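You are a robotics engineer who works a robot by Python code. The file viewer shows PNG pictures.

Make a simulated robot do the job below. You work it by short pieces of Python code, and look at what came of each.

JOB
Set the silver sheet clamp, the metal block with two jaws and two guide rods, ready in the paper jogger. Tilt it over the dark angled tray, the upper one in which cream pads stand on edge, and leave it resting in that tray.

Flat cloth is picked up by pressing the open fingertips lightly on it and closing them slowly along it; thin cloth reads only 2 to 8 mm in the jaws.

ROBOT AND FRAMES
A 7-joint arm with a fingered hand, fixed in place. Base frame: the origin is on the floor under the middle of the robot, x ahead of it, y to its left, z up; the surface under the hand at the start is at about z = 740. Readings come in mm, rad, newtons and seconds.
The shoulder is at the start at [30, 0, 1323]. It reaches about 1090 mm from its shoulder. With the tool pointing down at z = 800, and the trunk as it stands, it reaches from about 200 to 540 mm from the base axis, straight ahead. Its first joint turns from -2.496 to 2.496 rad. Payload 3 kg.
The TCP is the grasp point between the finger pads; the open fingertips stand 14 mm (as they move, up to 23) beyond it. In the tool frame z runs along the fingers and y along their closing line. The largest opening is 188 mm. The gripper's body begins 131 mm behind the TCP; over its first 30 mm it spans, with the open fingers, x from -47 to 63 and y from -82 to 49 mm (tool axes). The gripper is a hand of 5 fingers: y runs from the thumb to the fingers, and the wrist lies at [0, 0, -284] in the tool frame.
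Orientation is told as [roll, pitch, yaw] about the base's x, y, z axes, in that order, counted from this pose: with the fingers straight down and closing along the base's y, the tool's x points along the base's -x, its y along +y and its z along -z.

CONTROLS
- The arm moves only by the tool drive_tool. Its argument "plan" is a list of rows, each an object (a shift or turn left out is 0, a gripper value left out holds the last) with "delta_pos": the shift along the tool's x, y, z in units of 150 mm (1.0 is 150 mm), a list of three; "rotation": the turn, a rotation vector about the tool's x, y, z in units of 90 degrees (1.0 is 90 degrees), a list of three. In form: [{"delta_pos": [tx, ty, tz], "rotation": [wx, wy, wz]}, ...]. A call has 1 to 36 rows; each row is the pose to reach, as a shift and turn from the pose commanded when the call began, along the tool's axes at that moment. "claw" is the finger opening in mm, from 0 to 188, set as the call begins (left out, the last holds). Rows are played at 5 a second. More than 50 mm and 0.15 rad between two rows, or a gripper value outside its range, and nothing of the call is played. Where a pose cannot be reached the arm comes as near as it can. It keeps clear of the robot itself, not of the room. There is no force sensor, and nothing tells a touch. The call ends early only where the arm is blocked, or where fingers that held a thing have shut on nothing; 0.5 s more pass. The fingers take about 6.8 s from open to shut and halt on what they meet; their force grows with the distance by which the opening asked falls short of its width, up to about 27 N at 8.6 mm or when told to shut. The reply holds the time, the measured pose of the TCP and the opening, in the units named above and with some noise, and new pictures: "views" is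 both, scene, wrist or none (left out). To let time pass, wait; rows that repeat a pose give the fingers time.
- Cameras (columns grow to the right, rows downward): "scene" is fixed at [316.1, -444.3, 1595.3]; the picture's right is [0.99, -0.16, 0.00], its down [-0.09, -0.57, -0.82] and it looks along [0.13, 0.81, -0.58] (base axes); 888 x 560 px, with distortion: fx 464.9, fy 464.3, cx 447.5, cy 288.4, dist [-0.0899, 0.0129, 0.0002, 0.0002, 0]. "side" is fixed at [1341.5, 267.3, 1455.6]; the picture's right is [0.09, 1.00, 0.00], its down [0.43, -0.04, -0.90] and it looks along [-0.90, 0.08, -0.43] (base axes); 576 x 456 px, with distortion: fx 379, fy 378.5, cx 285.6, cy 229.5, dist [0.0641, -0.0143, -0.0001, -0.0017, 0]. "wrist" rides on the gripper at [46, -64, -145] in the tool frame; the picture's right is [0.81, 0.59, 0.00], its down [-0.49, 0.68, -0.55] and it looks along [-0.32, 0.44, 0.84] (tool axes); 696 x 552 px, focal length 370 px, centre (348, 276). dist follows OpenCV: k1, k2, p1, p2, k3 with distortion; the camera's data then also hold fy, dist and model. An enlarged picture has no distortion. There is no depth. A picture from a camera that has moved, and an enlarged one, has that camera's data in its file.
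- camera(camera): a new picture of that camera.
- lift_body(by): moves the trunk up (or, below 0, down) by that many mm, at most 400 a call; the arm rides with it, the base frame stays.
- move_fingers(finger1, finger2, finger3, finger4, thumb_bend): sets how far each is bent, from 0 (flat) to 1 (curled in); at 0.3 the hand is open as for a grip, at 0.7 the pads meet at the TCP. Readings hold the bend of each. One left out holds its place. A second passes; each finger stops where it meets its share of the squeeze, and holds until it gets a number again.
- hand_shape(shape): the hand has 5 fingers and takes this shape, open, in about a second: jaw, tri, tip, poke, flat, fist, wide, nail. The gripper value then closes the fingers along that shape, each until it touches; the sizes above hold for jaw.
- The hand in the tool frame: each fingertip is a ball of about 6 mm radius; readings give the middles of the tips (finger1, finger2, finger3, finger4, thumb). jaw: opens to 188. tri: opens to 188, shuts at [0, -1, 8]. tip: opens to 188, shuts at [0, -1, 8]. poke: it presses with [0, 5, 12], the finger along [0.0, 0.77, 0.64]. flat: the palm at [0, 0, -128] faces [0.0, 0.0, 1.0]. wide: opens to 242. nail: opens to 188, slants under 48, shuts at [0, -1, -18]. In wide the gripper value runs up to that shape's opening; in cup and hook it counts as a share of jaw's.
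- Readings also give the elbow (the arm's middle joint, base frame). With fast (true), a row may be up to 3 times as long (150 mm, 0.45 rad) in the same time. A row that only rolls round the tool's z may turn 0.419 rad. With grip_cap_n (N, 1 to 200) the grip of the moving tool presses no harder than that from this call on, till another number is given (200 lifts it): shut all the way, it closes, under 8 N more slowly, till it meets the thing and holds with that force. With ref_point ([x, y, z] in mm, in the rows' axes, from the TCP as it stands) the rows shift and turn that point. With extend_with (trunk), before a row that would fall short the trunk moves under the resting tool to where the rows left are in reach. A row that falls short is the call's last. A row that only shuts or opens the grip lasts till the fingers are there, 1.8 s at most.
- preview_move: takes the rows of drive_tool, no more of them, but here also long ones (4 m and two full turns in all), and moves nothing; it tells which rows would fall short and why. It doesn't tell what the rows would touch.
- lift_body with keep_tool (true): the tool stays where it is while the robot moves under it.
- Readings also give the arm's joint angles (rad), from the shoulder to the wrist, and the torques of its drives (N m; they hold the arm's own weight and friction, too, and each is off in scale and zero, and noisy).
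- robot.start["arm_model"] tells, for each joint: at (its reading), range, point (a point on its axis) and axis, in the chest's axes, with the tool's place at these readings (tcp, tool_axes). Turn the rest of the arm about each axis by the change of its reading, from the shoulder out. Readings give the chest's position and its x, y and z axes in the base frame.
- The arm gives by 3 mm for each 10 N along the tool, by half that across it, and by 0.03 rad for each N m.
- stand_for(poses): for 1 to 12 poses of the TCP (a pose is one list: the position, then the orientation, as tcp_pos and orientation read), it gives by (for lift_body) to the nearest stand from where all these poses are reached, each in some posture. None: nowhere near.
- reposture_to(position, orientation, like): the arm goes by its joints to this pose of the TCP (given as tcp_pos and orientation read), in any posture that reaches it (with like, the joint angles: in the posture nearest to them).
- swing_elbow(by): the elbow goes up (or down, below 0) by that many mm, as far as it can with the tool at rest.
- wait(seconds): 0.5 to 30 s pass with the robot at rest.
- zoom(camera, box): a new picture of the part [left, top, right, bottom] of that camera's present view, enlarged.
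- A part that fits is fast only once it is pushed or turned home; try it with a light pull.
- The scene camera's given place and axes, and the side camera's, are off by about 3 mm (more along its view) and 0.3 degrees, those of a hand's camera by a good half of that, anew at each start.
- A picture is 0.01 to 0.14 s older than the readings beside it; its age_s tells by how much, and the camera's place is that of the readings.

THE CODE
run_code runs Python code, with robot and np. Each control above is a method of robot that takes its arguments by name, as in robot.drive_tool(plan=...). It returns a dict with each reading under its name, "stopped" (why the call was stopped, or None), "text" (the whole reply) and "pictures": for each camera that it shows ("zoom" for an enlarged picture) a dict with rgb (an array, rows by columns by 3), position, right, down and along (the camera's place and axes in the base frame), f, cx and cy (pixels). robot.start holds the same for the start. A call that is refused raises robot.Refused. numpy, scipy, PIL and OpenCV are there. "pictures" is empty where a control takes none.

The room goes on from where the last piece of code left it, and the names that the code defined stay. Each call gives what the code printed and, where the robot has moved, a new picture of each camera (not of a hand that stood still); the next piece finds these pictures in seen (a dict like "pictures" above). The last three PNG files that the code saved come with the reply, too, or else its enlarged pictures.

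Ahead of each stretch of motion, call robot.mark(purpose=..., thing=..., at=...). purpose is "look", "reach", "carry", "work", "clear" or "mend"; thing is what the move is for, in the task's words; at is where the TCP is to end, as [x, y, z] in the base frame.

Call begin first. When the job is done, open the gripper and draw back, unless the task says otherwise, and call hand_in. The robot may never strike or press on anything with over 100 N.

Request:
begin()

```text
The code runs in /workdir/runs/start0.
clock: 0.0
tcp_pos: [529.6, 167.7, 1330.9]
orientation: [-0.001, -0.001, 0.001]
gripper_width: 187.8
shape: jaw
bend: [0.3, 0.3, 0.3, 0.3, 0.3]
fingertips: [[95.6, -30.7, 8.1], [58.7, 81.6, 8.5], [-59.6, 80.9, 7.7], [-95.4, -31.1, 8.2], [0.2, -100.5, 7.8]]
joint angles: [-0.328, 0.246, 0.002, 0.239, -0.003, 0.483, -1.244]
joint torques: [0.45, -12.28, -0.44, -3.95, 0.2, 0.15, -0.24]
elbow: [347.2, 103.0, 1717.7]
trunk travel left (down, up): [-432.0, 58.0]
chest position: [0.1, 0.2, 1408.8]
chest axes: [[1.0, 0.0, 0.0], [0.0, 1.0, 0.0], [0.0, 0.0, 1.0]]
at 0 s; pictures: scene, wrist, side
```

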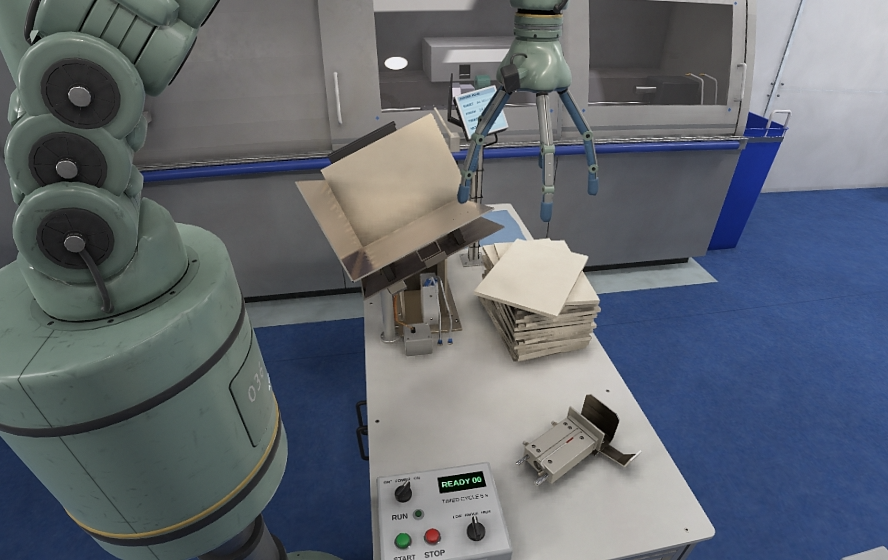

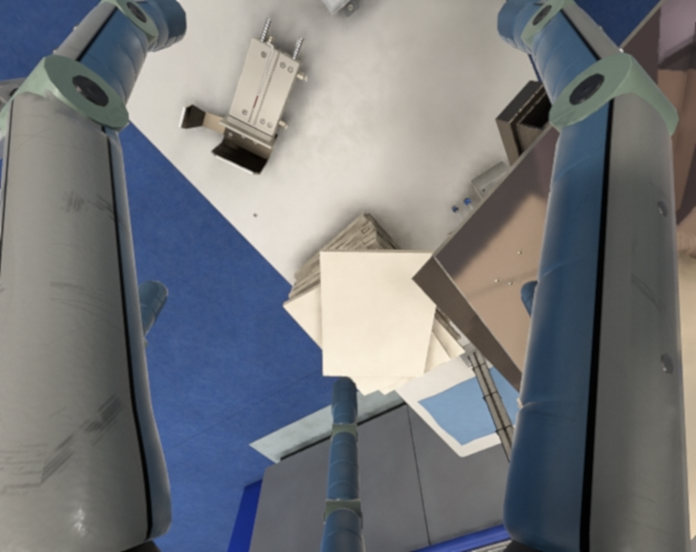

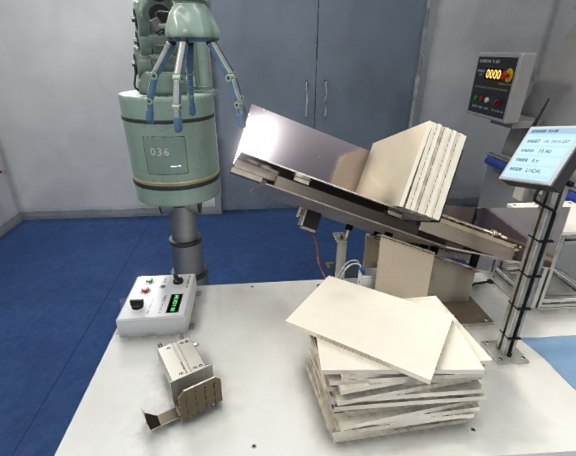

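```python
print({k:v for k,v in robot.start.items() if k not in ('pictures','text')})
for c,p in robot.start['pictures'].items(): print(c,{k:v for k,v in p.items() if k!='rgb'})
from PIL import Image
Z={}
def zm(name,cam,box):
    r=robot.zoom(camera=cam,box=box)
    p=r['pictures']['zoom']; Z[name]=p
    Image.fromarray(p['rgb']).save(name+'.png')
    print(name,p['rgb'].shape,{k:v for k,v in p.items() if k!='rgb'})
    return p
zm('sc_clamp','scene',[500,375,660,505])
zm('sd_clamp','side',[125,325,245,440])
zm('wr_clamp','wrist',[160,0,340,190])
```

```text
{'stopped': None, 'clock': 0.0, 'tcp_pos': [529.6, 167.7, 1330.9], 'orientation': [-0.001, -0.001, 0.001], 'gripper_width': 187.8, 'shape': 'jaw', 'bend': [0.3, 0.3, 0.3, 0.3, 0.3], 'fingertips': [[95.6, -30.7, 8.1], [58.7, 81.6, 8.5], [-59.6, 80.9, 7.7], [-95.4, -31.1, 8.2], [0.2, -100.5, 7.8]], 'joint angles': [-0.328, 0.246, 0.002, 0.239, -0.003, 0.483, -1.244], 'joint torques': [0.45, -12.28, -0.44, -3.95, 0.2, 0.15, -0.24], 'elbow': [347.2, 103.0, 1717.7], 'trunk travel left (down, up)': [-432.0, 58.0], 'chest position': [0.1, 0.2, 1408.8], 'chest axes': [[1.0, 0.0, 0.0], [0.0, 1.0, 0.0], [0.0, 0.0, 1.0]], 'arm_model': {'at': [-0.32777, 0.24592, 0.00244, 0.23841, -0.00367, 0.48363, -1.24494], 'range': [[-2.46091, 2.46091], [-0.41888, 0.64577], [-0.62832, 0.62832], [-0.29671, 0.64577], [-2.86234, 2.86234], [-0.68068, 0.68068], [-3.00197, 3.00197]], 'point': [[30.0, 0.0, -85.0], [71.1, 14.0, 112.2], [148.3, 40.1, 201.9], [345.6, 106.0, 309.0], [402.6, 125.3, 301.7], [529.6, 168.0, 206.8], [529.6, 168.0, 146.8]], 'axis': [[0.0, 0.0, -1.0], [-0.966, 2.8402, 0.0], [1.401, 0.4765, -1.3454], [-1.2755, 3.7912, 0.0145], [0.9408, 0.317, -0.1202], [-0.9579, 2.843, 0.0001], [-0.0004, -0.0001, -1.0]], 'slides': [False, False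, False, False, False, False, False], 'tcp': [529.5, 168.0, -77.0], 'tool_axes': [[-1.0, 0.0008, 0.0004], [0.0008, 1.0, -0.0001], [-0.0004, -0.0001, -1.0]]}}
scene {'position': array([ 316.1, -444.3, 1595.3]), 'right': array([ 0.9872, -0.1595,  0.    ]), 'down': array([-0.0923, -0.5711, -0.8157]), 'along': array([ 0.1301,  0.8052, -0.5785]), 'f': 464.9, 'cx': 447.5, 'cy': 288.4, 'fy': 464.3, 'dist': array([-0.0899,  0.0129,  0.0002,  0.0002,  0.    ]), 'model': 'radial', 'age_s': 0.019}
wrist {'position': array([ 484.5,  104.5, 1475.4]), 'right': array([-8.090e-01,  5.878e-01,  6.000e-04]), 'down': array([0.493 , 0.6779, 0.5453]), 'along': array([ 0.3202,  0.4415, -0.8382]), 'f': 369.7, 'cx': 348.0, 'cy': 276.0, 'age_s': 0.04}
side {'position': array([1341.5,  267.3, 1455.6]), 'right': array([0.0907, 0.9959, 0.    ]), 'down': array([ 0.4251, -0.0387, -0.9043]), 'along': array([-0.9006,  0.0821, -0.4269]), 'f': 379.0, 'cx': 285.6, 'cy': 229.5, 'fy': 378.5, 'dist': array([ 0.0641, -0.0143, -0.0001, -0.0017,  0.    ]), 'model': 'radial', 'age_s': 0.029}
sc_clamp (562, 888, 3) {'position': array([ 316.1, -444.3, 1595.3]), 'right': array([ 0.9872, -0.1595,  0.    ]), 'down': array([-0.0923, -0.5711, -0.8157]), 'along': array([ 0.1301,  0.8052, -0.5785]), 'f': 1889.0, 'cx': -112.1, 'cy': -354.0, 'age_s': 0.019}
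sd_clamp (454, 576, 3) {'position': array([1341.5,  267.3, 1455.6]), 'right': array([0.0907, 0.9959, 0.    ]), 'down': array([ 0.4251, -0.0387, -0.9043]), 'along': array([-0.9006,  0.0821, -0.4269]), 'f': 1527.0, 'cx': 686.1, 'cy': -379.4, 'age_s': 0.029}
wr_clamp (552, 696, 3) {'position': array([ 484.5,  104.5, 1475.4]), 'right': array([-8.090e-01,  5.878e-01,  6.000e-04]), 'down': array([0.493 , 0.6779, 0.5453]), 'along': array([ 0.3202,  0.4415, -0.8382]), 'f': 1074.1, 'cx': 632.7, 'cy': 801.9, 'age_s': 0.04}
at 0 s; pictures: sc_clamp.png, sd_clamp.png, wr_clamp.png
```

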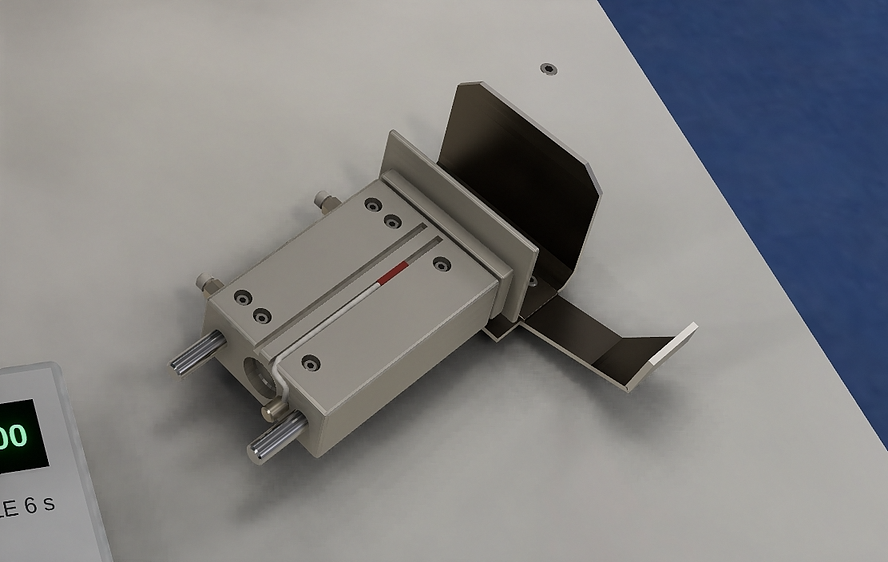

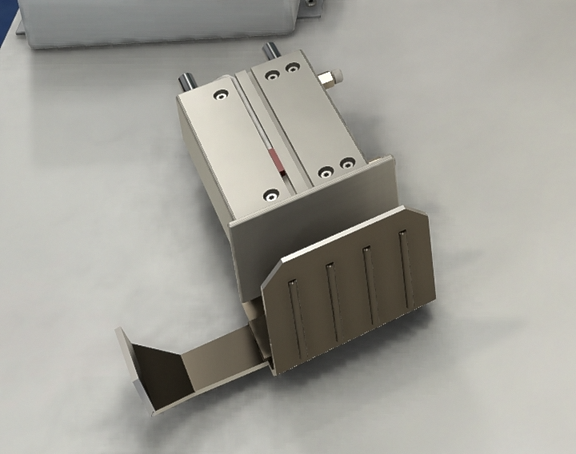

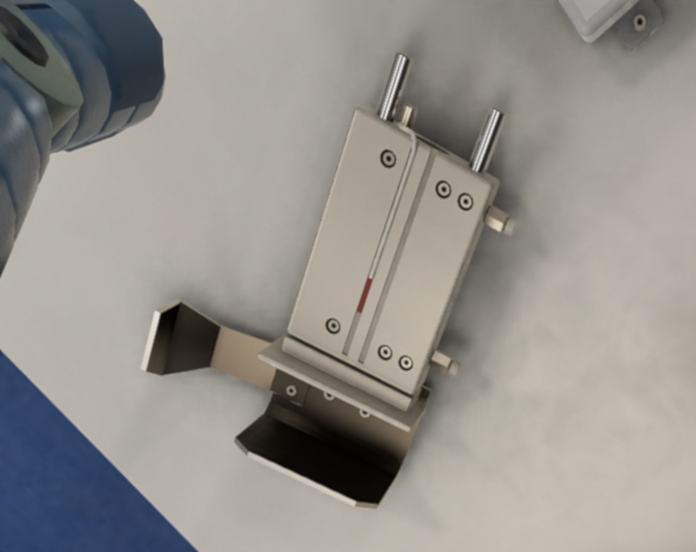

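```python
zm('sc_tray','scene',[280,100,530,320])
zm('sd_tray','side',[220,90,480,290])
zm('wr_tray','wrist',[396,0,696,400])
```

```text
sc_tray (562, 888, 3) {'position': array([ 316.1, -444.3, 1595.3]), 'right': array([ 0.9872, -0.1595,  0.    ]), 'down': array([-0.0923, -0.5711, -0.8157]), 'along': array([ 0.1301,  0.8052, -0.5785]), 'f': 1156.9, 'cx': 553.6, 'cy': 482.4, 'age_s': 0.019}
sd_tray (454, 576, 3) {'position': array([1341.5,  267.3, 1455.6]), 'right': array([0.0907, 0.9959, 0.    ]), 'down': array([ 0.4251, -0.0387, -0.9043]), 'along': array([-0.9006,  0.0821, -0.4269]), 'f': 849.0, 'cx': 146.3, 'cy': 314.3, 'age_s': 0.029}
wr_tray (552, 696, 3) {'position': array([ 484.5,  104.5, 1475.4]), 'right': array([-8.090e-01,  5.878e-01,  6.000e-04]), 'down': array([0.493 , 0.6779, 0.5453]), 'along': array([ 0.3202,  0.4415, -0.8382]), 'f': 510.2, 'cx': 215.8, 'cy': 380.9, 'age_s': 0.04}
at 0 s; pictures: sc_tray.png, sd_tray.png, wr_tray.png
```

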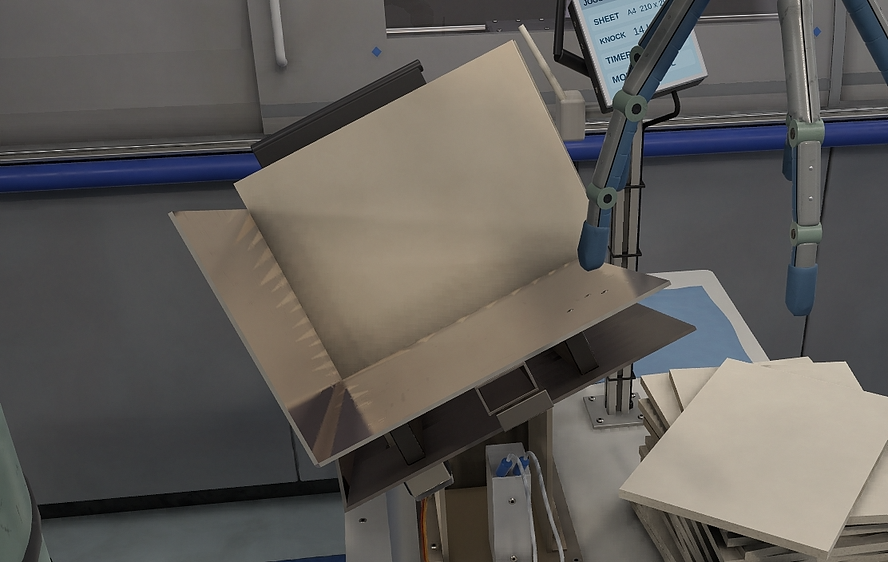

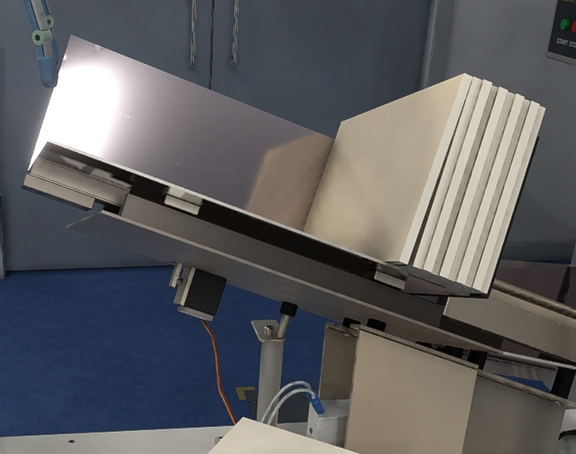

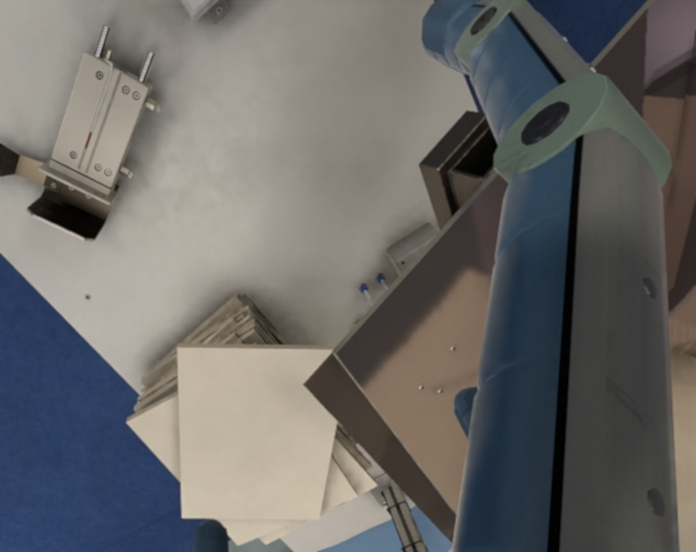

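```python
import cv2
def ray(p,u,v):
    if 'dist' in p and p.get('dist') is not None:
        K=np.array([[p['f'],0,p['cx']],[0,p.get('fy',p['f']),p['cy']],[0,0,1.]])
        x,y=cv2.undistortPoints(np.array([[[u,v]]],float),K,np.array(p['dist'],float))[0,0]
    else:
        x=(u-p['cx'])/p['f']; y=(v-p['cy'])/p['f']
    d=np.array(p['along'])+x*np.array(p['right'])+y*np.array(p['down'])
    return np.array(p['position'],float),d/np.linalg.norm(d)
def tri(*obs):
    A=np.zeros((3,3));b=np.zeros(3);rs=[]
    for n,u,v in obs:
        o,d=ray(Z[n] if isinstance(n,str) else n,u,v);M=np.eye(3)-np.outer(d,d);A+=M;b+=M@o;rs.append((o,M))
    X=np.linalg.solve(A,b)
    return X,[round(float(np.linalg.norm(M@(X-o))),1) for o,M in rs]
def proj(p,X):
    if isinstance(p,str):p=Z[p]
    X=np.atleast_2d(np.array(X,float))-np.array(p['position'])
    x=X@np.array(p['right']);y=X@np.array(p['down']);z=X@np.array(p['along'])
    x=x/z;y=y/z
    if 'dist' in p and p.get('dist') is not None:
        k1,k2,p1,p2,k3=p['dist'];r2=x*x+y*y;s=1+k1*r2+k2*r2*r2+k3*r2**3
        x,y=x*s+2*p1*x*y+p2*(r2+2*x*x),y*s+p1*(r2+2*y*y)+2*p2*x*y
    return np.c_[p['cx']+p['f']*x,p['cy']+p.get('fy',p['f'])*y]
def onplane(n,u,v,P0,N):
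    o,d=ray(Z[n] if isinstance(n,str) else n,u,v);N=np.array(N,float)
    return o+d*((np.array(P0)-o)@N)/(d@N)
np.set_printoptions(precision=3,suppress=True,linewidth=150)
for c,p in robot.start['pictures'].items(): Z[c+'0']=p
zm('sc_tray2','scene',[285,165,405,305])
zm('sc_tray3','scene',[400,180,520,280])
zm('sd_tray2','side',[222,95,332,205])
```

```text
sc_tray2 (562, 888, 3) {'position': array([ 316.1, -444.3, 1595.3]), 'right': array([ 0.987, -0.16 ,  0.   ]), 'down': array([-0.092, -0.571, -0.816]), 'along': array([ 0.13 ,  0.805, -0.579]), 'f': 1832.5, 'cx': 853.8, 'cy': 495.8, 'age_s': 0.019}
sc_tray3 (562, 888, 3) {'position': array([ 316.1, -444.3, 1595.3]), 'right': array([ 0.987, -0.16 ,  0.   ]), 'down': array([-0.092, -0.571, -0.816]), 'along': array([ 0.13 ,  0.805, -0.579]), 'f': 2591.7, 'cx': 373.8, 'cy': 609.2, 'age_s': 0.019}
sd_tray2 (454, 576, 3) {'position': array([1341.5,  267.3, 1455.6]), 'right': array([0.091, 0.996, 0.   ]), 'down': array([ 0.425, -0.039, -0.904]), 'along': array([-0.901,  0.082, -0.427]), 'f': 1578.0, 'cx': 323.3, 'cy': 556.0, 'age_s': 0.029}
at 0 s; pictures: sc_tray2.png, sc_tray3.png, sd_tray2.png
```

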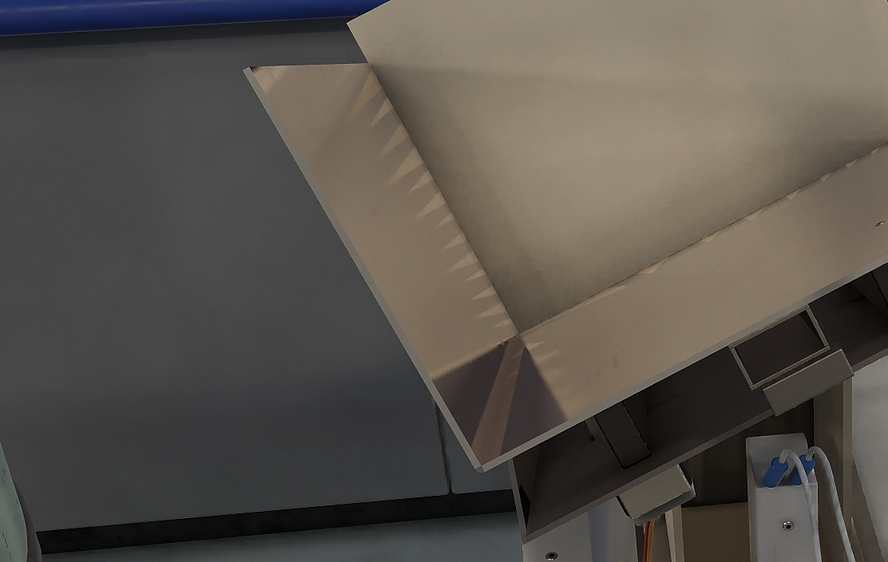

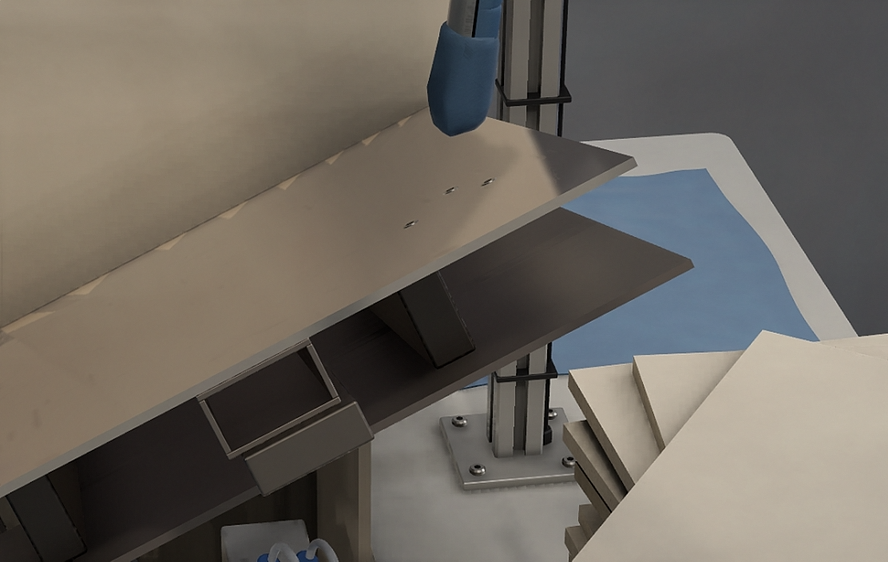

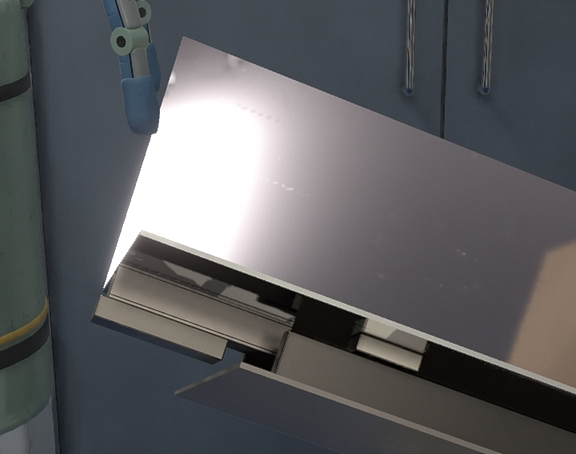

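```python
zm('sd_tray3','side',[340,110,480,240])
zm('sd_tray4','side',[380,170,576,340])
zm('sc_table','scene',[350,220,730,560])
```

```text
sd_tray3 (454, 576, 3) {'position': array([1341.5,  267.3, 1455.6]), 'right': array([0.091, 0.996, 0.   ]), 'down': array([ 0.425, -0.039, -0.904]), 'along': array([-0.901,  0.082, -0.427]), 'f': 1332.1, 'cx': -144.3, 'cy': 417.5, 'age_s': 0.029}
sd_tray4 (454, 576, 3) {'position': array([1341.5,  267.3, 1455.6]), 'right': array([0.091, 0.996, 0.   ]), 'down': array([ 0.425, -0.039, -0.904]), 'along': array([-0.901,  0.082, -0.427]), 'f': 1018.5, 'cx': -191.4, 'cy': 159.3, 'age_s': 0.029}
sc_table (562, 888, 3) {'position': array([ 316.1, -444.3, 1595.3]), 'right': array([ 0.987, -0.16 ,  0.   ]), 'down': array([-0.092, -0.571, -0.816]), 'along': array([ 0.13 ,  0.805, -0.579]), 'f': 723.0, 'cx': 287.8, 'cy': 110.3, 'age_s': 0.019}
at 0 s; pictures: sd_tray3.png, sd_tray4.png, sc_table.png
```

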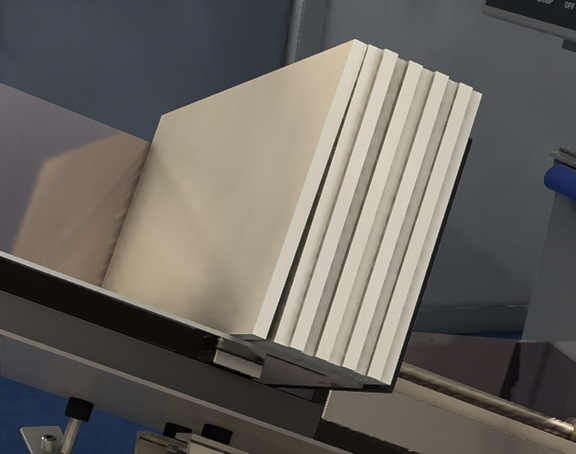

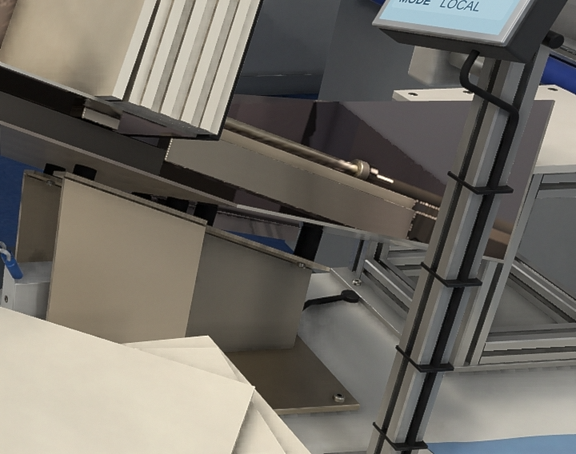

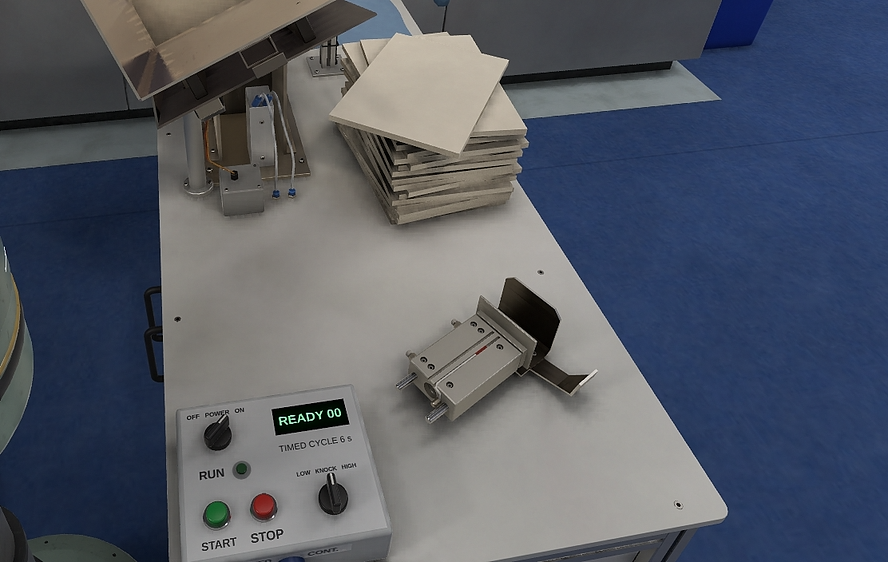

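```python
T={}
def t(name,*obs):
    X,e=tri(*obs);T[name]=X;print(name,X,e);return X
t('wall_top',('sc_tray2',251,67),('sd_tray2',183,37))
t('floor_out',('sc_tray3',633,157),('sd_tray2',142,230),('wr_tray',333,351))
t('corner',('sc_tray2',483,464),('sd_tray2',103,291))
t('pad_tl',('sc_tray',234,184),('sd_tray3',162,115))
t('pad_tr',('sc_tray',514,40),('sd_tray3',355,40))
t('pad_wall',('sc_tray2',370,64),('sd_tray3',151,142))
t('low_out',('sc_tray3',691,260),('sd_tray2',243,361),('wr_tray',305,384))
print('clamp')
t('s1',('sc_clamp',311,363),('sd_clamp',221,95),('wr_clamp',388,158))
t('s2',('sc_clamp',262,316),('sd_clamp',272,75),('wr_clamp',443,189))
t('s3',('sc_clamp',243,297),('sd_clamp',293,67),('wr_clamp',465,201))
t('s4',('sc_clamp',442,264),('sd_clamp',271,195),('wr_clamp',333,325))
t('s5',('sc_clamp',392,221),('sd_clamp',326,173),('wr_clamp',385,352))
t('s6',('sc_clamp',373,205),('sd_clamp',347,164),('wr_clamp',405,362))
t('tablescrew',('sc_clamp',548,68),('wr_tray',87.5,297),('side0',254,446))
t('b_rear_r',('sc_clamp',326,416),('sd_clamp',177,96),('wr_clamp',357,108))
t('b_rear_l',('sc_clamp',209,298),('sd_clamp',302,50),('wr_clamp',494,182))
t('jaw1_r',('sc_clamp',537,249),('sd_clamp',230,224),('wr_clamp',259,355))
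t('jaw1_l',('sc_clamp',392,130),('sd_clamp',394,156),('wr_clamp',410,430))
t('jaw2_tl',('sc_clamp',481,82),('sd_clamp',403,207),('wr_clamp',356,503))
t('jaw2_tr',('sc_clamp',586,163),('sd_clamp',281,259),('wr_clamp',247,453))
t('jaw2_br',('sd_clamp',275,375),('sc_clamp',573,278))
t('tab_b',('sc_clamp',628,391),('sd_clamp',153,414))
t('rod_r',('sc_clamp',254,456),('sd_clamp',184,77),('wr_clamp',403,56))
t('rod_l',('sc_clamp',176,368),('sd_clamp',267,46),('wr_clamp',497,111))
```

```text
wall_top [ 190.677  274.335 1313.864] [0.4, 0.4]
floor_out [ 508.844  244.969 1255.03 ] [3.1, 2.1, 4.6]
corner [ 263.64   212.897 1155.863] [1.5, 1.5]
pad_tl [ 186.118  645.756 1193.054] [0.4, 0.4]
pad_tr [ 460.34   683.595 1303.199] [0.1, 0.1]
pad_wall [ 196.515  634.675 1171.429] [0.6, 0.6]
low_out [ 544.239  295.092 1192.247] [2.5, 2.5, 4.5]
clamp
s1 [602.645  49.766 799.354] [3.4, 1.2, 4.0]
s2 [588.05   78.084 799.525] [3.6, 1.1, 4.1]
s3 [582.128  89.767 799.638] [3.5, 1.4, 4.2]
s4 [686.007  92.393 799.5  ] [3.5, 1.2, 3.9]
s5 [671.603 121.11  799.017] [3.9, 1.1, 4.1]
s6 [665.767 132.213 798.967] [3.9, 1.1, 4.2]
tablescrew [829.881 250.97  742.763] [4.7, 4.6, 1.0]
b_rear_r [600.386  23.073 798.502] [3.2, 1.2, 3.8]
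b_rear_l [564.769  92.502 798.173] [2.6, 1.7, 3.7]
jaw1_r [725.406  79.305 820.451] [3.2, 1.2, 3.7]
jaw1_l [683.76  161.543 819.658] [3.5, 1.5, 4.3]
jaw2_tl [735.019 172.52  834.258] [3.8, 1.0, 3.7]
jaw2_tr [764.985 113.548 835.394] [3.9, 1.1, 4.1]
jaw2_br [767.637 103.598 755.27 ] [1.0, 1.0]
tab_b [773.08   42.774 742.209] [3.6, 3.6]
rod_r [566.475  18.358 783.001] [3.7, 1.0, 4.3]
rod_l [542.728  66.691 784.348] [3.4, 0.9, 3.7]
at 0 s; pictures: none, as the robot has not moved
```

```python
zm('sc_c1','scene',[508,415,590,495])
zm('sc_c2','scene',[560,388,648,475])
zm('wr_c1','wrist',[205,10,325,135])
```

```text
sc_c1 (562, 888, 3) {'position': array([ 316.1, -444.3, 1595.3]), 'right': array([ 0.987, -0.16 ,  0.   ]), 'down': array([-0.092, -0.571, -0.816]), 'along': array([ 0.13 ,  0.805, -0.579]), 'f': 3089.6, 'cx': -245.1, 'cy': -849.2, 'age_s': 0.019}
sc_c2 (562, 888, 3) {'position': array([ 316.1, -444.3, 1595.3]), 'right': array([ 0.987, -0.16 ,  0.   ]), 'down': array([-0.092, -0.571, -0.816]), 'along': array([ 0.13 ,  0.805, -0.579]), 'f': 2834.5, 'cx': -533.0, 'cy': -613.8, 'age_s': 0.019}
wr_c1 (552, 696, 3) {'position': array([ 484.5,  104.5, 1475.4]), 'right': array([-0.809,  0.588,  0.001]), 'down': array([0.493, 0.678, 0.545]), 'along': array([ 0.32 ,  0.442, -0.838]), 'f': 1632.6, 'cx': 714.5, 'cy': 1174.7, 'age_s': 0.04}
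at 0 s; pictures: sc_c1.png, sc_c2.png, wr_c1.png
```

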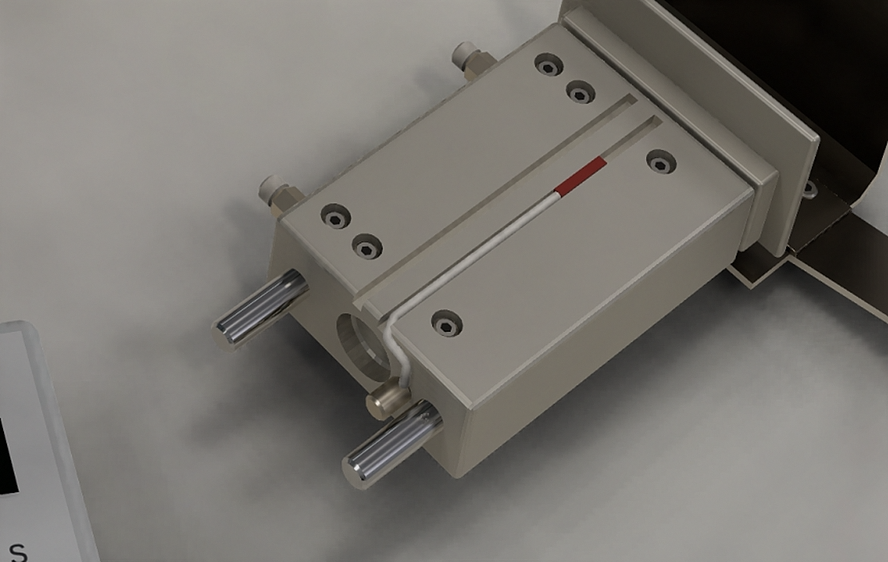

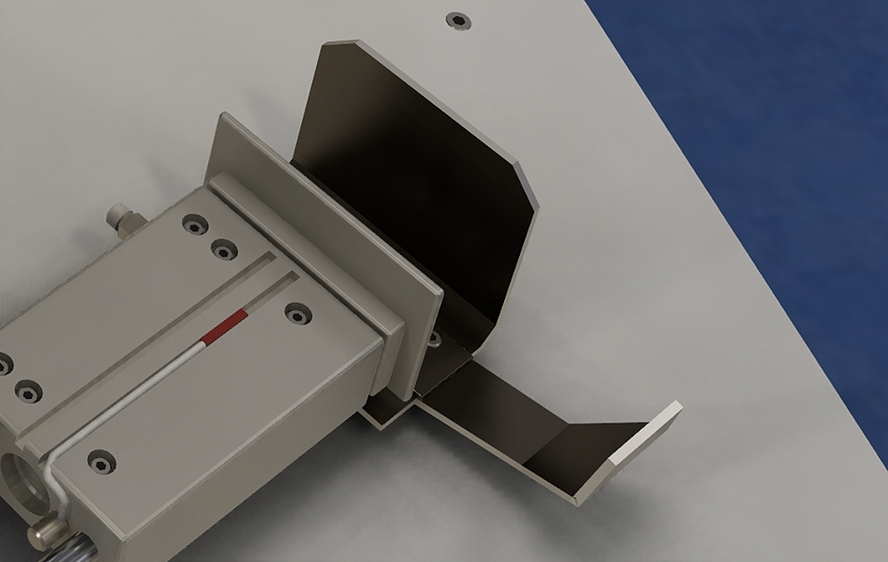

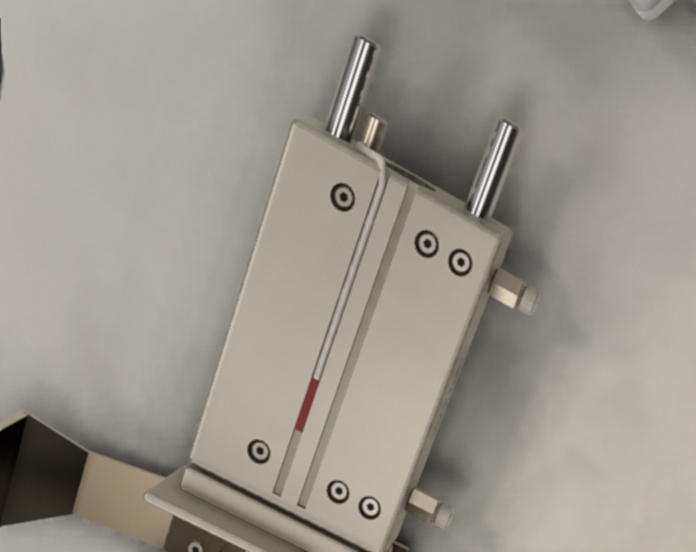

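```python
zm('sc_hand','scene',[440,20,620,230])
zm('sd_hand','side',[130,0,260,140])
zm('sd_c1','side',[140,335,230,432])
```

```text
sc_hand (562, 888, 3) {'position': array([ 316.1, -444.3, 1595.3]), 'right': array([ 0.987, -0.16 ,  0.   ]), 'down': array([-0.092, -0.571, -0.816]), 'along': array([ 0.13 ,  0.805, -0.579]), 'f': 1175.7, 'cx': 225.9, 'cy': 710.3, 'age_s': 0.019}
sd_hand (454, 576, 3) {'position': array([1341.5,  267.3, 1455.6]), 'right': array([0.091, 0.996, 0.   ]), 'down': array([ 0.425, -0.039, -0.904]), 'along': array([-0.901,  0.082, -0.427]), 'f': 1260.2, 'cx': 583.8, 'cy': 747.8, 'age_s': 0.029}
sd_c1 (454, 576, 3) {'position': array([1341.5,  267.3, 1455.6]), 'right': array([0.091, 0.996, 0.   ]), 'down': array([ 0.425, -0.039, -0.904]), 'along': array([-0.901,  0.082, -0.427]), 'f': 1812.5, 'cx': 760.7, 'cy': -498.1, 'age_s': 0.029}
at 0 s; pictures: sc_hand.png, sd_hand.png, sd_c1.png
```

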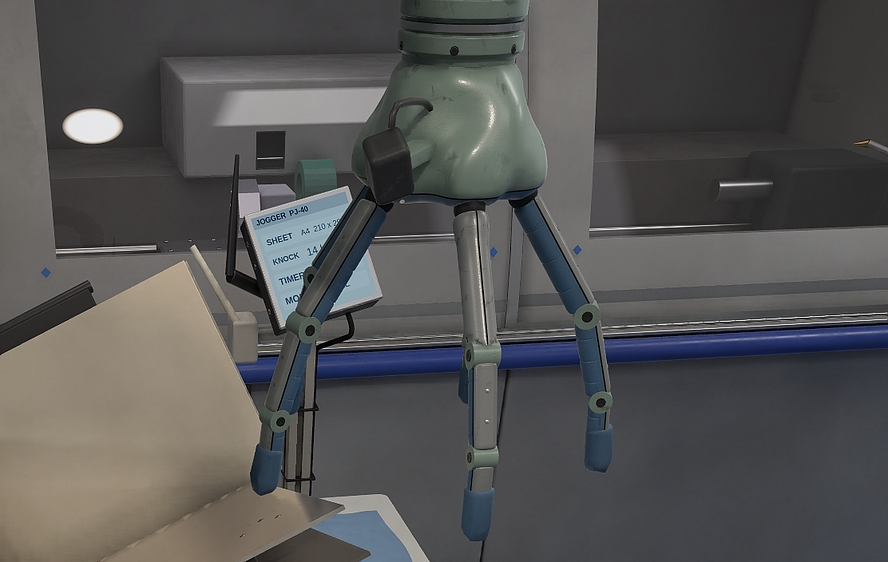

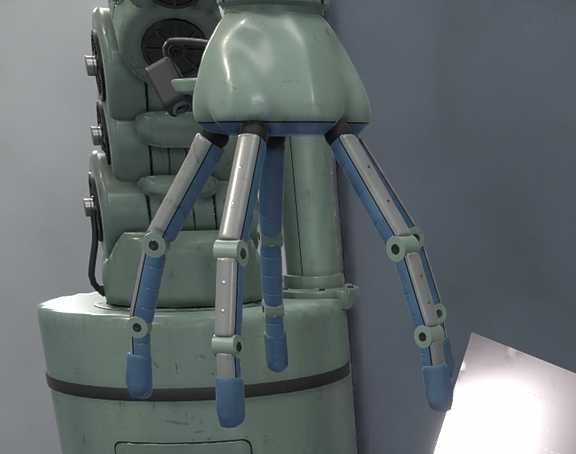

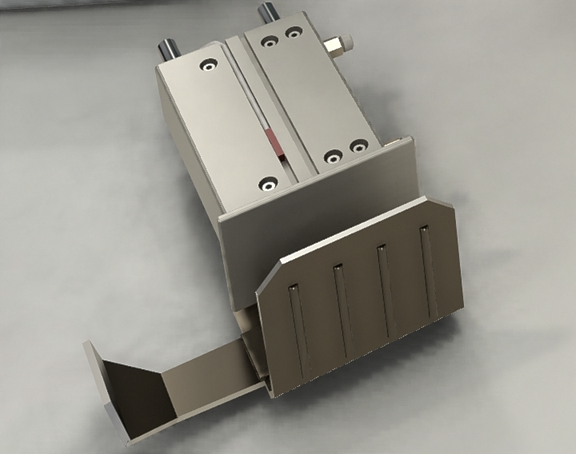

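```python
from scipy.spatial.transform import Rotation as Rot
from scipy.optimize import least_squares
R0=np.diag([-1.,1,-1])
def Rtool(o): return Rot.from_euler('xyz',o).as_matrix()@R0
def ori(R): return Rot.from_matrix(R@R0.T).as_euler('xyz')
st=robot.start
Rs=Rtool(st['orientation']);Ps=np.array(st['tcp_pos'])
tips=Ps+np.array(st['fingertips'])@Rs.T
print(proj('sc_hand',tips));print(proj('sd_hand',tips));print(proj('wrist0',tips))
OBS={
'wall_top':[('sc_tray2',251,67),('sd_tray2',183,37)],
'floor_out':[('sc_tray3',633,157),('sd_tray2',142,230),('wr_tray',333,351)],
'pad_tl':[('sc_tray',234,184),('sd_tray3',162,115)],
'pad_tr':[('sc_tray',514,40),('sd_tray3',355,40)],
'pad_wall':[('sc_tray2',370,64),('sd_tray3',151,142)],
'low_out':[('sc_tray3',691,260),('sd_tray2',243,361),('wr_tray',305,384)],
's1':[('sc_c1',447,323),('sd_c1',208.5,64.5),('wr_c1',343,196)],
's2':[('sc_c1',367,246),('sd_c1',269.5,41.5),('wr_c1',427,243)],
's3':[('sc_c1',335.5,216),('sd_c1',294,32),('wr_c1',460,262)],
's4':[('sc_c1',661,161),('sd_c1',267.5,184),('wr_c1',259,450)],
's5':[('sc_c1',581,92),('sd_c1',333,157),('wr_c1',338,491)],
's6':[('sc_c1',549,64),('sd_c1',358.5,146),('wr_c1',370,507)],
'tablescrew':[('sc_c2',458,20),('wr_tray',87.5,297),('side0',254,446)],
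'jaw1_r':[('sc_c2',441,290),('sd_c1',220,218),('wr_c1',146,496)],
'jaw1_l':[('sc_c2',223,113),('sd_c1',413,137),('wr_clamp',410,430)],
}
KN=[(tips[0],'sc_hand',263,482),(tips[4],'sc_hand',476,528),(tips[3],'sc_hand',597,459),(tips[1],'sc_hand',np.nan,0),
    (tips[4],'sd_hand',140,389),(tips[3],'sd_hand',231,415),(tips[0],'sd_hand',277,362),(tips[2],'sd_hand',440,399)]
def camof(n): return {'sc':0,'sd':1,'si':1,'wr':2}[n[:2]]
def adj(p,x):
    q=dict(p);dR=Rot.from_rotvec(x[3:]).as_matrix()
    q['position']=np.array(p['position'])+x[:3]
    for k in('right','down','along'):q[k]=dR@np.array(p[k])
    return q
names=list(OBS)
X0=np.array([tri(*OBS[n])[0] for n in names])
def res(x):
    C=x[:18].reshape(3,6);X=x[18:].reshape(-1,3);r=[]
    for i,s in enumerate([1,1,.6]):
        r+=list(C[i,:3]/(2.5*s))+list(C[i,3:]/(np.radians(.25)*s))
    for n,P in zip(names,X):
        for im,u,v in OBS[n]:
            r+=list((proj(adj(Z[im],C[camof(im)]),P)[0]-[u,v])/1.0)
    for P,im,u,v in KN:
        if np.isnan(u):continue
        r+=list((proj(adj(Z[im],C[camof(im)]),P)[0]-[u,v])/2.5)
    r.append((X[names.index('tablescrew'),2]-740.5)/3)
    return np.array(r)
sol=least_squares(res,np.r_[np.zeros(18),X0.ravel()],x_scale='jac')
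C=sol.x[:18].reshape(3,6);print(C[:,:3],np.degrees(C[:,3:]),np.sqrt(np.mean(sol.fun**2)))
for n,P in zip(names,sol.x[18:].reshape(-1,3)):T[n]=P;print(n,P)
def A(n): return adj(Z[n],C[camof(n)])
```

```text
[[269.422 489.328]
 [293.149 410.772]
 [474.857 398.763]
 [600.915 466.445]
 [480.118 533.345]]
[[274.067 367.429]
 [438.257 374.282]
 [434.466 404.854]
 [228.166 420.635]
 [137.903 392.134]]
[[523.233  23.402]
 [536.985 291.478]
 [347.997 385.058]
 [160.544 291.624]
 [175.888  22.404]]
[[ 0.3   -2.116 -3.329]
 [-1.706 -1.082 -1.886]
 [-1.044  1.778  1.276]] [[-0.027 -0.236 -0.111]
 [-0.087 -0.108  0.089]
 [-0.084  0.121  0.01 ]] 0.47680279281103416
wall_top [ 193.711  271.181 1310.424]
floor_out [ 509.774  244.323 1252.982]
pad_tl [ 190.609  640.371 1189.943]
pad_tr [ 463.689  678.343 1300.248]
pad_wall [ 201.061  629.246 1168.217]
low_out [ 545.553  294.129 1190.164]
s1 [603.808  47.838 797.45 ]
s2 [589.257  76.389 797.245]
s3 [583.375  87.971 797.188]
s4 [687.426  90.606 797.517]
s5 [673.083 119.174 797.126]
s6 [667.065 130.785 797.229]
tablescrew [831.005 249.287 740.714]
jaw1_r [727.014  77.644 818.629]
jaw1_l [684.92  159.517 817.684]
at 0 s; pictures: none, as the robot has not moved
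```

```python
def ta(*obs): return tri(*[(A(n),u,v) for n,u,v in obs])
U=(T['s4']+T['s5']+T['s6']-T['s1']-T['s2']-T['s3']);U[2]=0;U/=np.linalg.norm(U);W=np.array([0,0,1.]);V=np.cross(W,U)
print('heading',np.degrees(np.arctan2(U[1],U[0])))
br=ta(('sc_c1',471,408),('sd_c1',156,66),('wr_c1',293,120));bl=ta(('sc_c1',279,218),('sd_c1',305,11),('wr_c1',503,233));print(br,bl)
O=(br[0]+bl[0])/2;ztop=O[2];O[2]=740
Rc=np.c_[U,V,W]
def cl(X):return (np.array(X)-O)@Rc
def s(n,*obs):
    X,e=ta(*obs);print(n,cl(X),e)
print('rear',cl(br[0]),cl(bl[0]))
for k in ['s1','s2','s3','s4','s5','s6','jaw1_r','jaw1_l']:print(k,cl(T[k]))
print('front r',cl(onplane(A('sc_c1'),752,186,[0,0,ztop],W)),'front l',cl(onplane(A('sc_c1'),555,22,[0,0,ztop],W)))
print('rear r bottom',cl(onplane(A('sc_c1'),458,478,br[0],V)),cl(onplane(A('sc_c1'),458,478,br[0],U)))
print('endplate r top',cl(onplane(A('sc_c1'),777,172,br[0]+2*V,V)))
s('fit_rear',('sc_c1',270,186),('sd_c1',350,41),('wr_c1',535,303))
s('fit_front',('sc_c1',463,52),('wr_c1',450,518))
s('rod_r',('sc_c1',353,474),('sd_c1',166,45),('wr_c1',367,39))
s('rod_l',('sc_c1',222,335),('sd_c1',265,8),('wr_c1',510,123))
s('conn',('sc_c1',376,406),('wr_c1',378,116))
s('jaw2_tl',('sc_c2',359,40),('sd_c1',425,198),('wr_clamp',356,504))
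s('jaw2_tr',('sc_c2',518,162),('sd_c1',283,263),('wr_clamp',246,455))
s('jaw2_r2',('sc_c2',539,208),('sd_c1',259,295),('wr_clamp',235,439))
s('jaw2_l2',('sc_c2',328,42),('sd_c1',455,208),('wr_clamp',378,508))
s('tab_b_rear',('sc_c2',578,506),('wr_clamp',181,300))
s('tab_top_front',('sc_c2',681,406),('sd_c1',104,410),('wr_clamp',142,369))
s('tab_top_rear',('sc_c2',616,464),('sd_c1',84,345),('wr_clamp',155,312))
s('tab_root',('sc_c2',414,405),('wr_clamp',280,345))
for n,u,v in [('sc_c2',578,506),('sc_c2',414,405),('sc_c2',381,431),('sc_c2',475,358),('sd_c1',130,444),('sd_c1',273,398),('sd_c1',464,309),('sd_c1',262,382)]:
    print(n,u,v,cl(onplane(A(n),u,v,[0,0,740.3],W)))
print('tray')
T['corner']=ta(('sc_tray2',483,464),('sd_tray2',103,291))[0];print(T['corner'])
b=T['pad_wall']-T['wall_top'];print(np.linalg.norm(b));b/=np.linalg.norm(b)
a=T['pad_tr']-T['pad_tl'];print(np.linalg.norm(a));a/=np.linalg.norm(a)
a2=T['floor_out']-T['corner'];print(np.linalg.norm(a2));a2/=np.linalg.norm(a2)
n2=T['wall_top']-T['corner'];print(np.linalg.norm(n2));n2/=np.linalg.norm(n2)
print(a,a2,b,np.cross(a,b),n2,a@b,a2@b,n2@b,n2@a2)
```

```text
heading 27.073788783796157
(array([601.912,  21.071, 796.817]), [0.4, 0.2, 0.5]) (array([565.885,  90.656, 795.948]), [0.9, 0.6, 1.0])
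rear [  0.204 -39.179  56.817] [-0.204 39.179 55.948]
s1 [ 14.076 -16.208  57.45 ]
s2 [14.114 15.837 57.245]
s3 [14.147 28.827 57.188]
s4 [107.996 -16.184  57.517]
s5 [108.227  15.782  57.126]
s6 [108.153  28.859  57.229]
jaw1_r [137.347 -45.743  78.629]
jaw1_l [137.129  46.316  77.684]
front r [124.03  -37.852  56.383] front l [122.725  39.205  56.383]
rear r bottom [  1.397 -39.179  20.899] [  0.204 -39.908  23.016]
endplate r top [138.24  -37.179  51.041]
fit_rear [16.264 57.052 39.044] [0.5, 0.2, 0.5]
fit_front [102.923  57.362  37.81 ] [0.4, 0.4]
rod_r [-32.467 -27.334  39.959] [0.0, 0.2, 0.3]
rod_l [-32.22   26.789  40.31 ] [0.2, 0.1, 0.2]
conn [-12.725 -16.282  40.969] [0.4, 0.4]
jaw2_tl [188.748  32.894  92.589] [0.1, 0.6, 0.7]
jaw2_tr [189.841 -33.277  92.692] [0.6, 0.7, 0.8]
jaw2_r2 [189.185 -44.685  80.382] [0.3, 0.4, 0.1]
jaw2_l2 [189.898  45.052  80.254] [0.5, 0.2, 0.4]
tab_b_rear [ 143.749 -107.064   28.496] [0.3, 0.3]
tab_top_front [ 184.923 -111.628   51.52 ] [0.8, 0.5, 0.3]
tab_top_rear [ 149.157 -111.65    52.599] [0.5, 0.3, 0.6]
tab_root [143.876 -47.831  14.079] [1.8, 1.8]
sc_c2 578 506 [164.917 -99.713   0.3  ]
sc_c2 414 405 [152.11  -42.347   0.3  ]
sc_c2 381 431 [134.674 -42.242   0.3  ]
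sc_c2 475 358 [184.788 -42.822   0.3  ]
sd_c1 130 444 [ 163.331 -103.373    0.3  ]
sd_c1 273 398 [174.312 -42.796   0.3  ]
sd_c1 464 309 [175.604  49.523   0.3  ]
sd_c1 262 382 [163.547 -44.307   0.3  ]
tray
[ 267.024  209.756 1152.996]
385.340258389136
296.9535253815768
264.80091306923555
184.20462236808874
[0.92  0.128 0.371] [0.917 0.131 0.378] [ 0.019  0.929 -0.369] [-0.392  0.346  0.852] [-0.398  0.333  0.855] -0.0007204172201901509 -0.000563640423879868 -0.013127104260455531 0.0013726972591408774
at 0 s; pictures: none, as the robot has not moved
```

```python
ta_=(a+a2)/2;ta_-=b*(ta_@b);ta_/=np.linalg.norm(ta_);tn=np.cross(ta_,b);Rt=np.c_[ta_,b,tn];Ot=T['corner'].copy()
def tr(X):return (np.array(X)-Ot)@Rt
for k in ['wall_top','floor_out','pad_tl','pad_tr','pad_wall','low_out']:print(k,tr(T[k]))
X,e=ta(('sc_tray2',520,335),('sd_tray3',162,115))
print('pad bottom corner',tr(onplane(A('sc_tray2'),520,335,T['pad_wall'],b)))
print('pad bottom out',tr(onplane(A('sd_tray3'),252,334,T['pad_tr'],ta_)))
print('floor edge at pad',tr(onplane(A('sd_tray3'),232,334,T['floor_out'],ta_)),tr(onplane(A('sd_tray3'),0,252,T['floor_out'],ta_)))
print(Rt)
Rg=Rtool([0,0,np.radians(-2)]);g_c=np.array([72,-5,52.]);Pg=O+Rc@g_c;print('grasp',Pg)
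Rrel=Rc.T@Rg
Rcp=np.c_[b,-ta_,tn]
Op=Ot+Rt@np.array([70,383-194,0]);Pp=Op+Rcp@g_c;Rp=Rcp@Rrel;print('place',Pp,ori(Rp))
def pose(P,R):return [float(x) for x in list(P)+list(ori(R))]
for nm,ps in [('g',[pose(Pg,Rg)]),('p',[pose(Pp,Rp)]),('p+',[pose(Pp,Rp),pose(Pp+130*tn,Rp)]),('all',[pose(Pg,Rg),pose(Pp,Rp),pose(Pp+130*tn,Rp)])]:
    print(nm,robot.stand_for(poses=ps)['text'])
AM=st['arm_model']
def fk(q,dz=0):
    R=np.eye(3);p=np.zeros(3);pts=[]
    for i in range(7):
        c=np.array(AM['point'][i]);pts.append(R@c+p)
        Ri=Rot.from_rotvec(np.array(AM['axis'][i])*(q[i]-AM['at'][i])).as_matrix()
        p=p+R@(c-Ri@c);R=R@Ri
    off=np.array([0,0,1408.3+dz])
    return R@np.array(AM['tcp'])+p+off,R@np.array(AM['tool_axes']).T,np.array(pts)+off
print(fk(st['joint angles']))
```

```text
wall_top [ -0.419  -2.418 184.188]
floor_out [264.799  -0.149   0.964]
pad_tl [ -0.44  385.042 210.655]
pad_tr [296.512 384.828 209.574]
pad_wall [ -0.419 382.922 184.188]
low_out [280.604  69.997 -49.401]
pad bottom corner [ -1.304 382.922   0.03 ]
pad bottom out [296.512 378.439   1.108]
floor edge at pad [264.799 380.57    2.239] [264.799 205.373   0.244]
[[ 0.918  0.019 -0.396]
 [ 0.13   0.929  0.346]
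 [ 0.374 -0.369  0.851]]
grasp [650.284  84.181 792.   ]
place [ 320.29   480.008 1128.985] [-0.537  0.141  1.084]
g by: -200.0
p by: 0.0
p+ by: None
all by: None
(array([ 528.968,  168.264, 1330.727]), array([[-1.   ,  0.001, -0.001],
       [ 0.001,  1.   , -0.   ],
       [ 0.001, -0.   , -1.   ]]), array([[  30.   ,    0.   , 1323.3  ],
       [  71.097,   14.009, 1520.5  ],
       [ 148.311,   40.134, 1610.18 ],
       [ 345.559,  106.271, 1717.231],
       [ 402.526,  125.607, 1709.775],
       [ 529.26 ,  168.324, 1614.527],
       [ 529.219,  168.312, 1554.527]]))
at 0 s; pictures: scene, wrist, side
```

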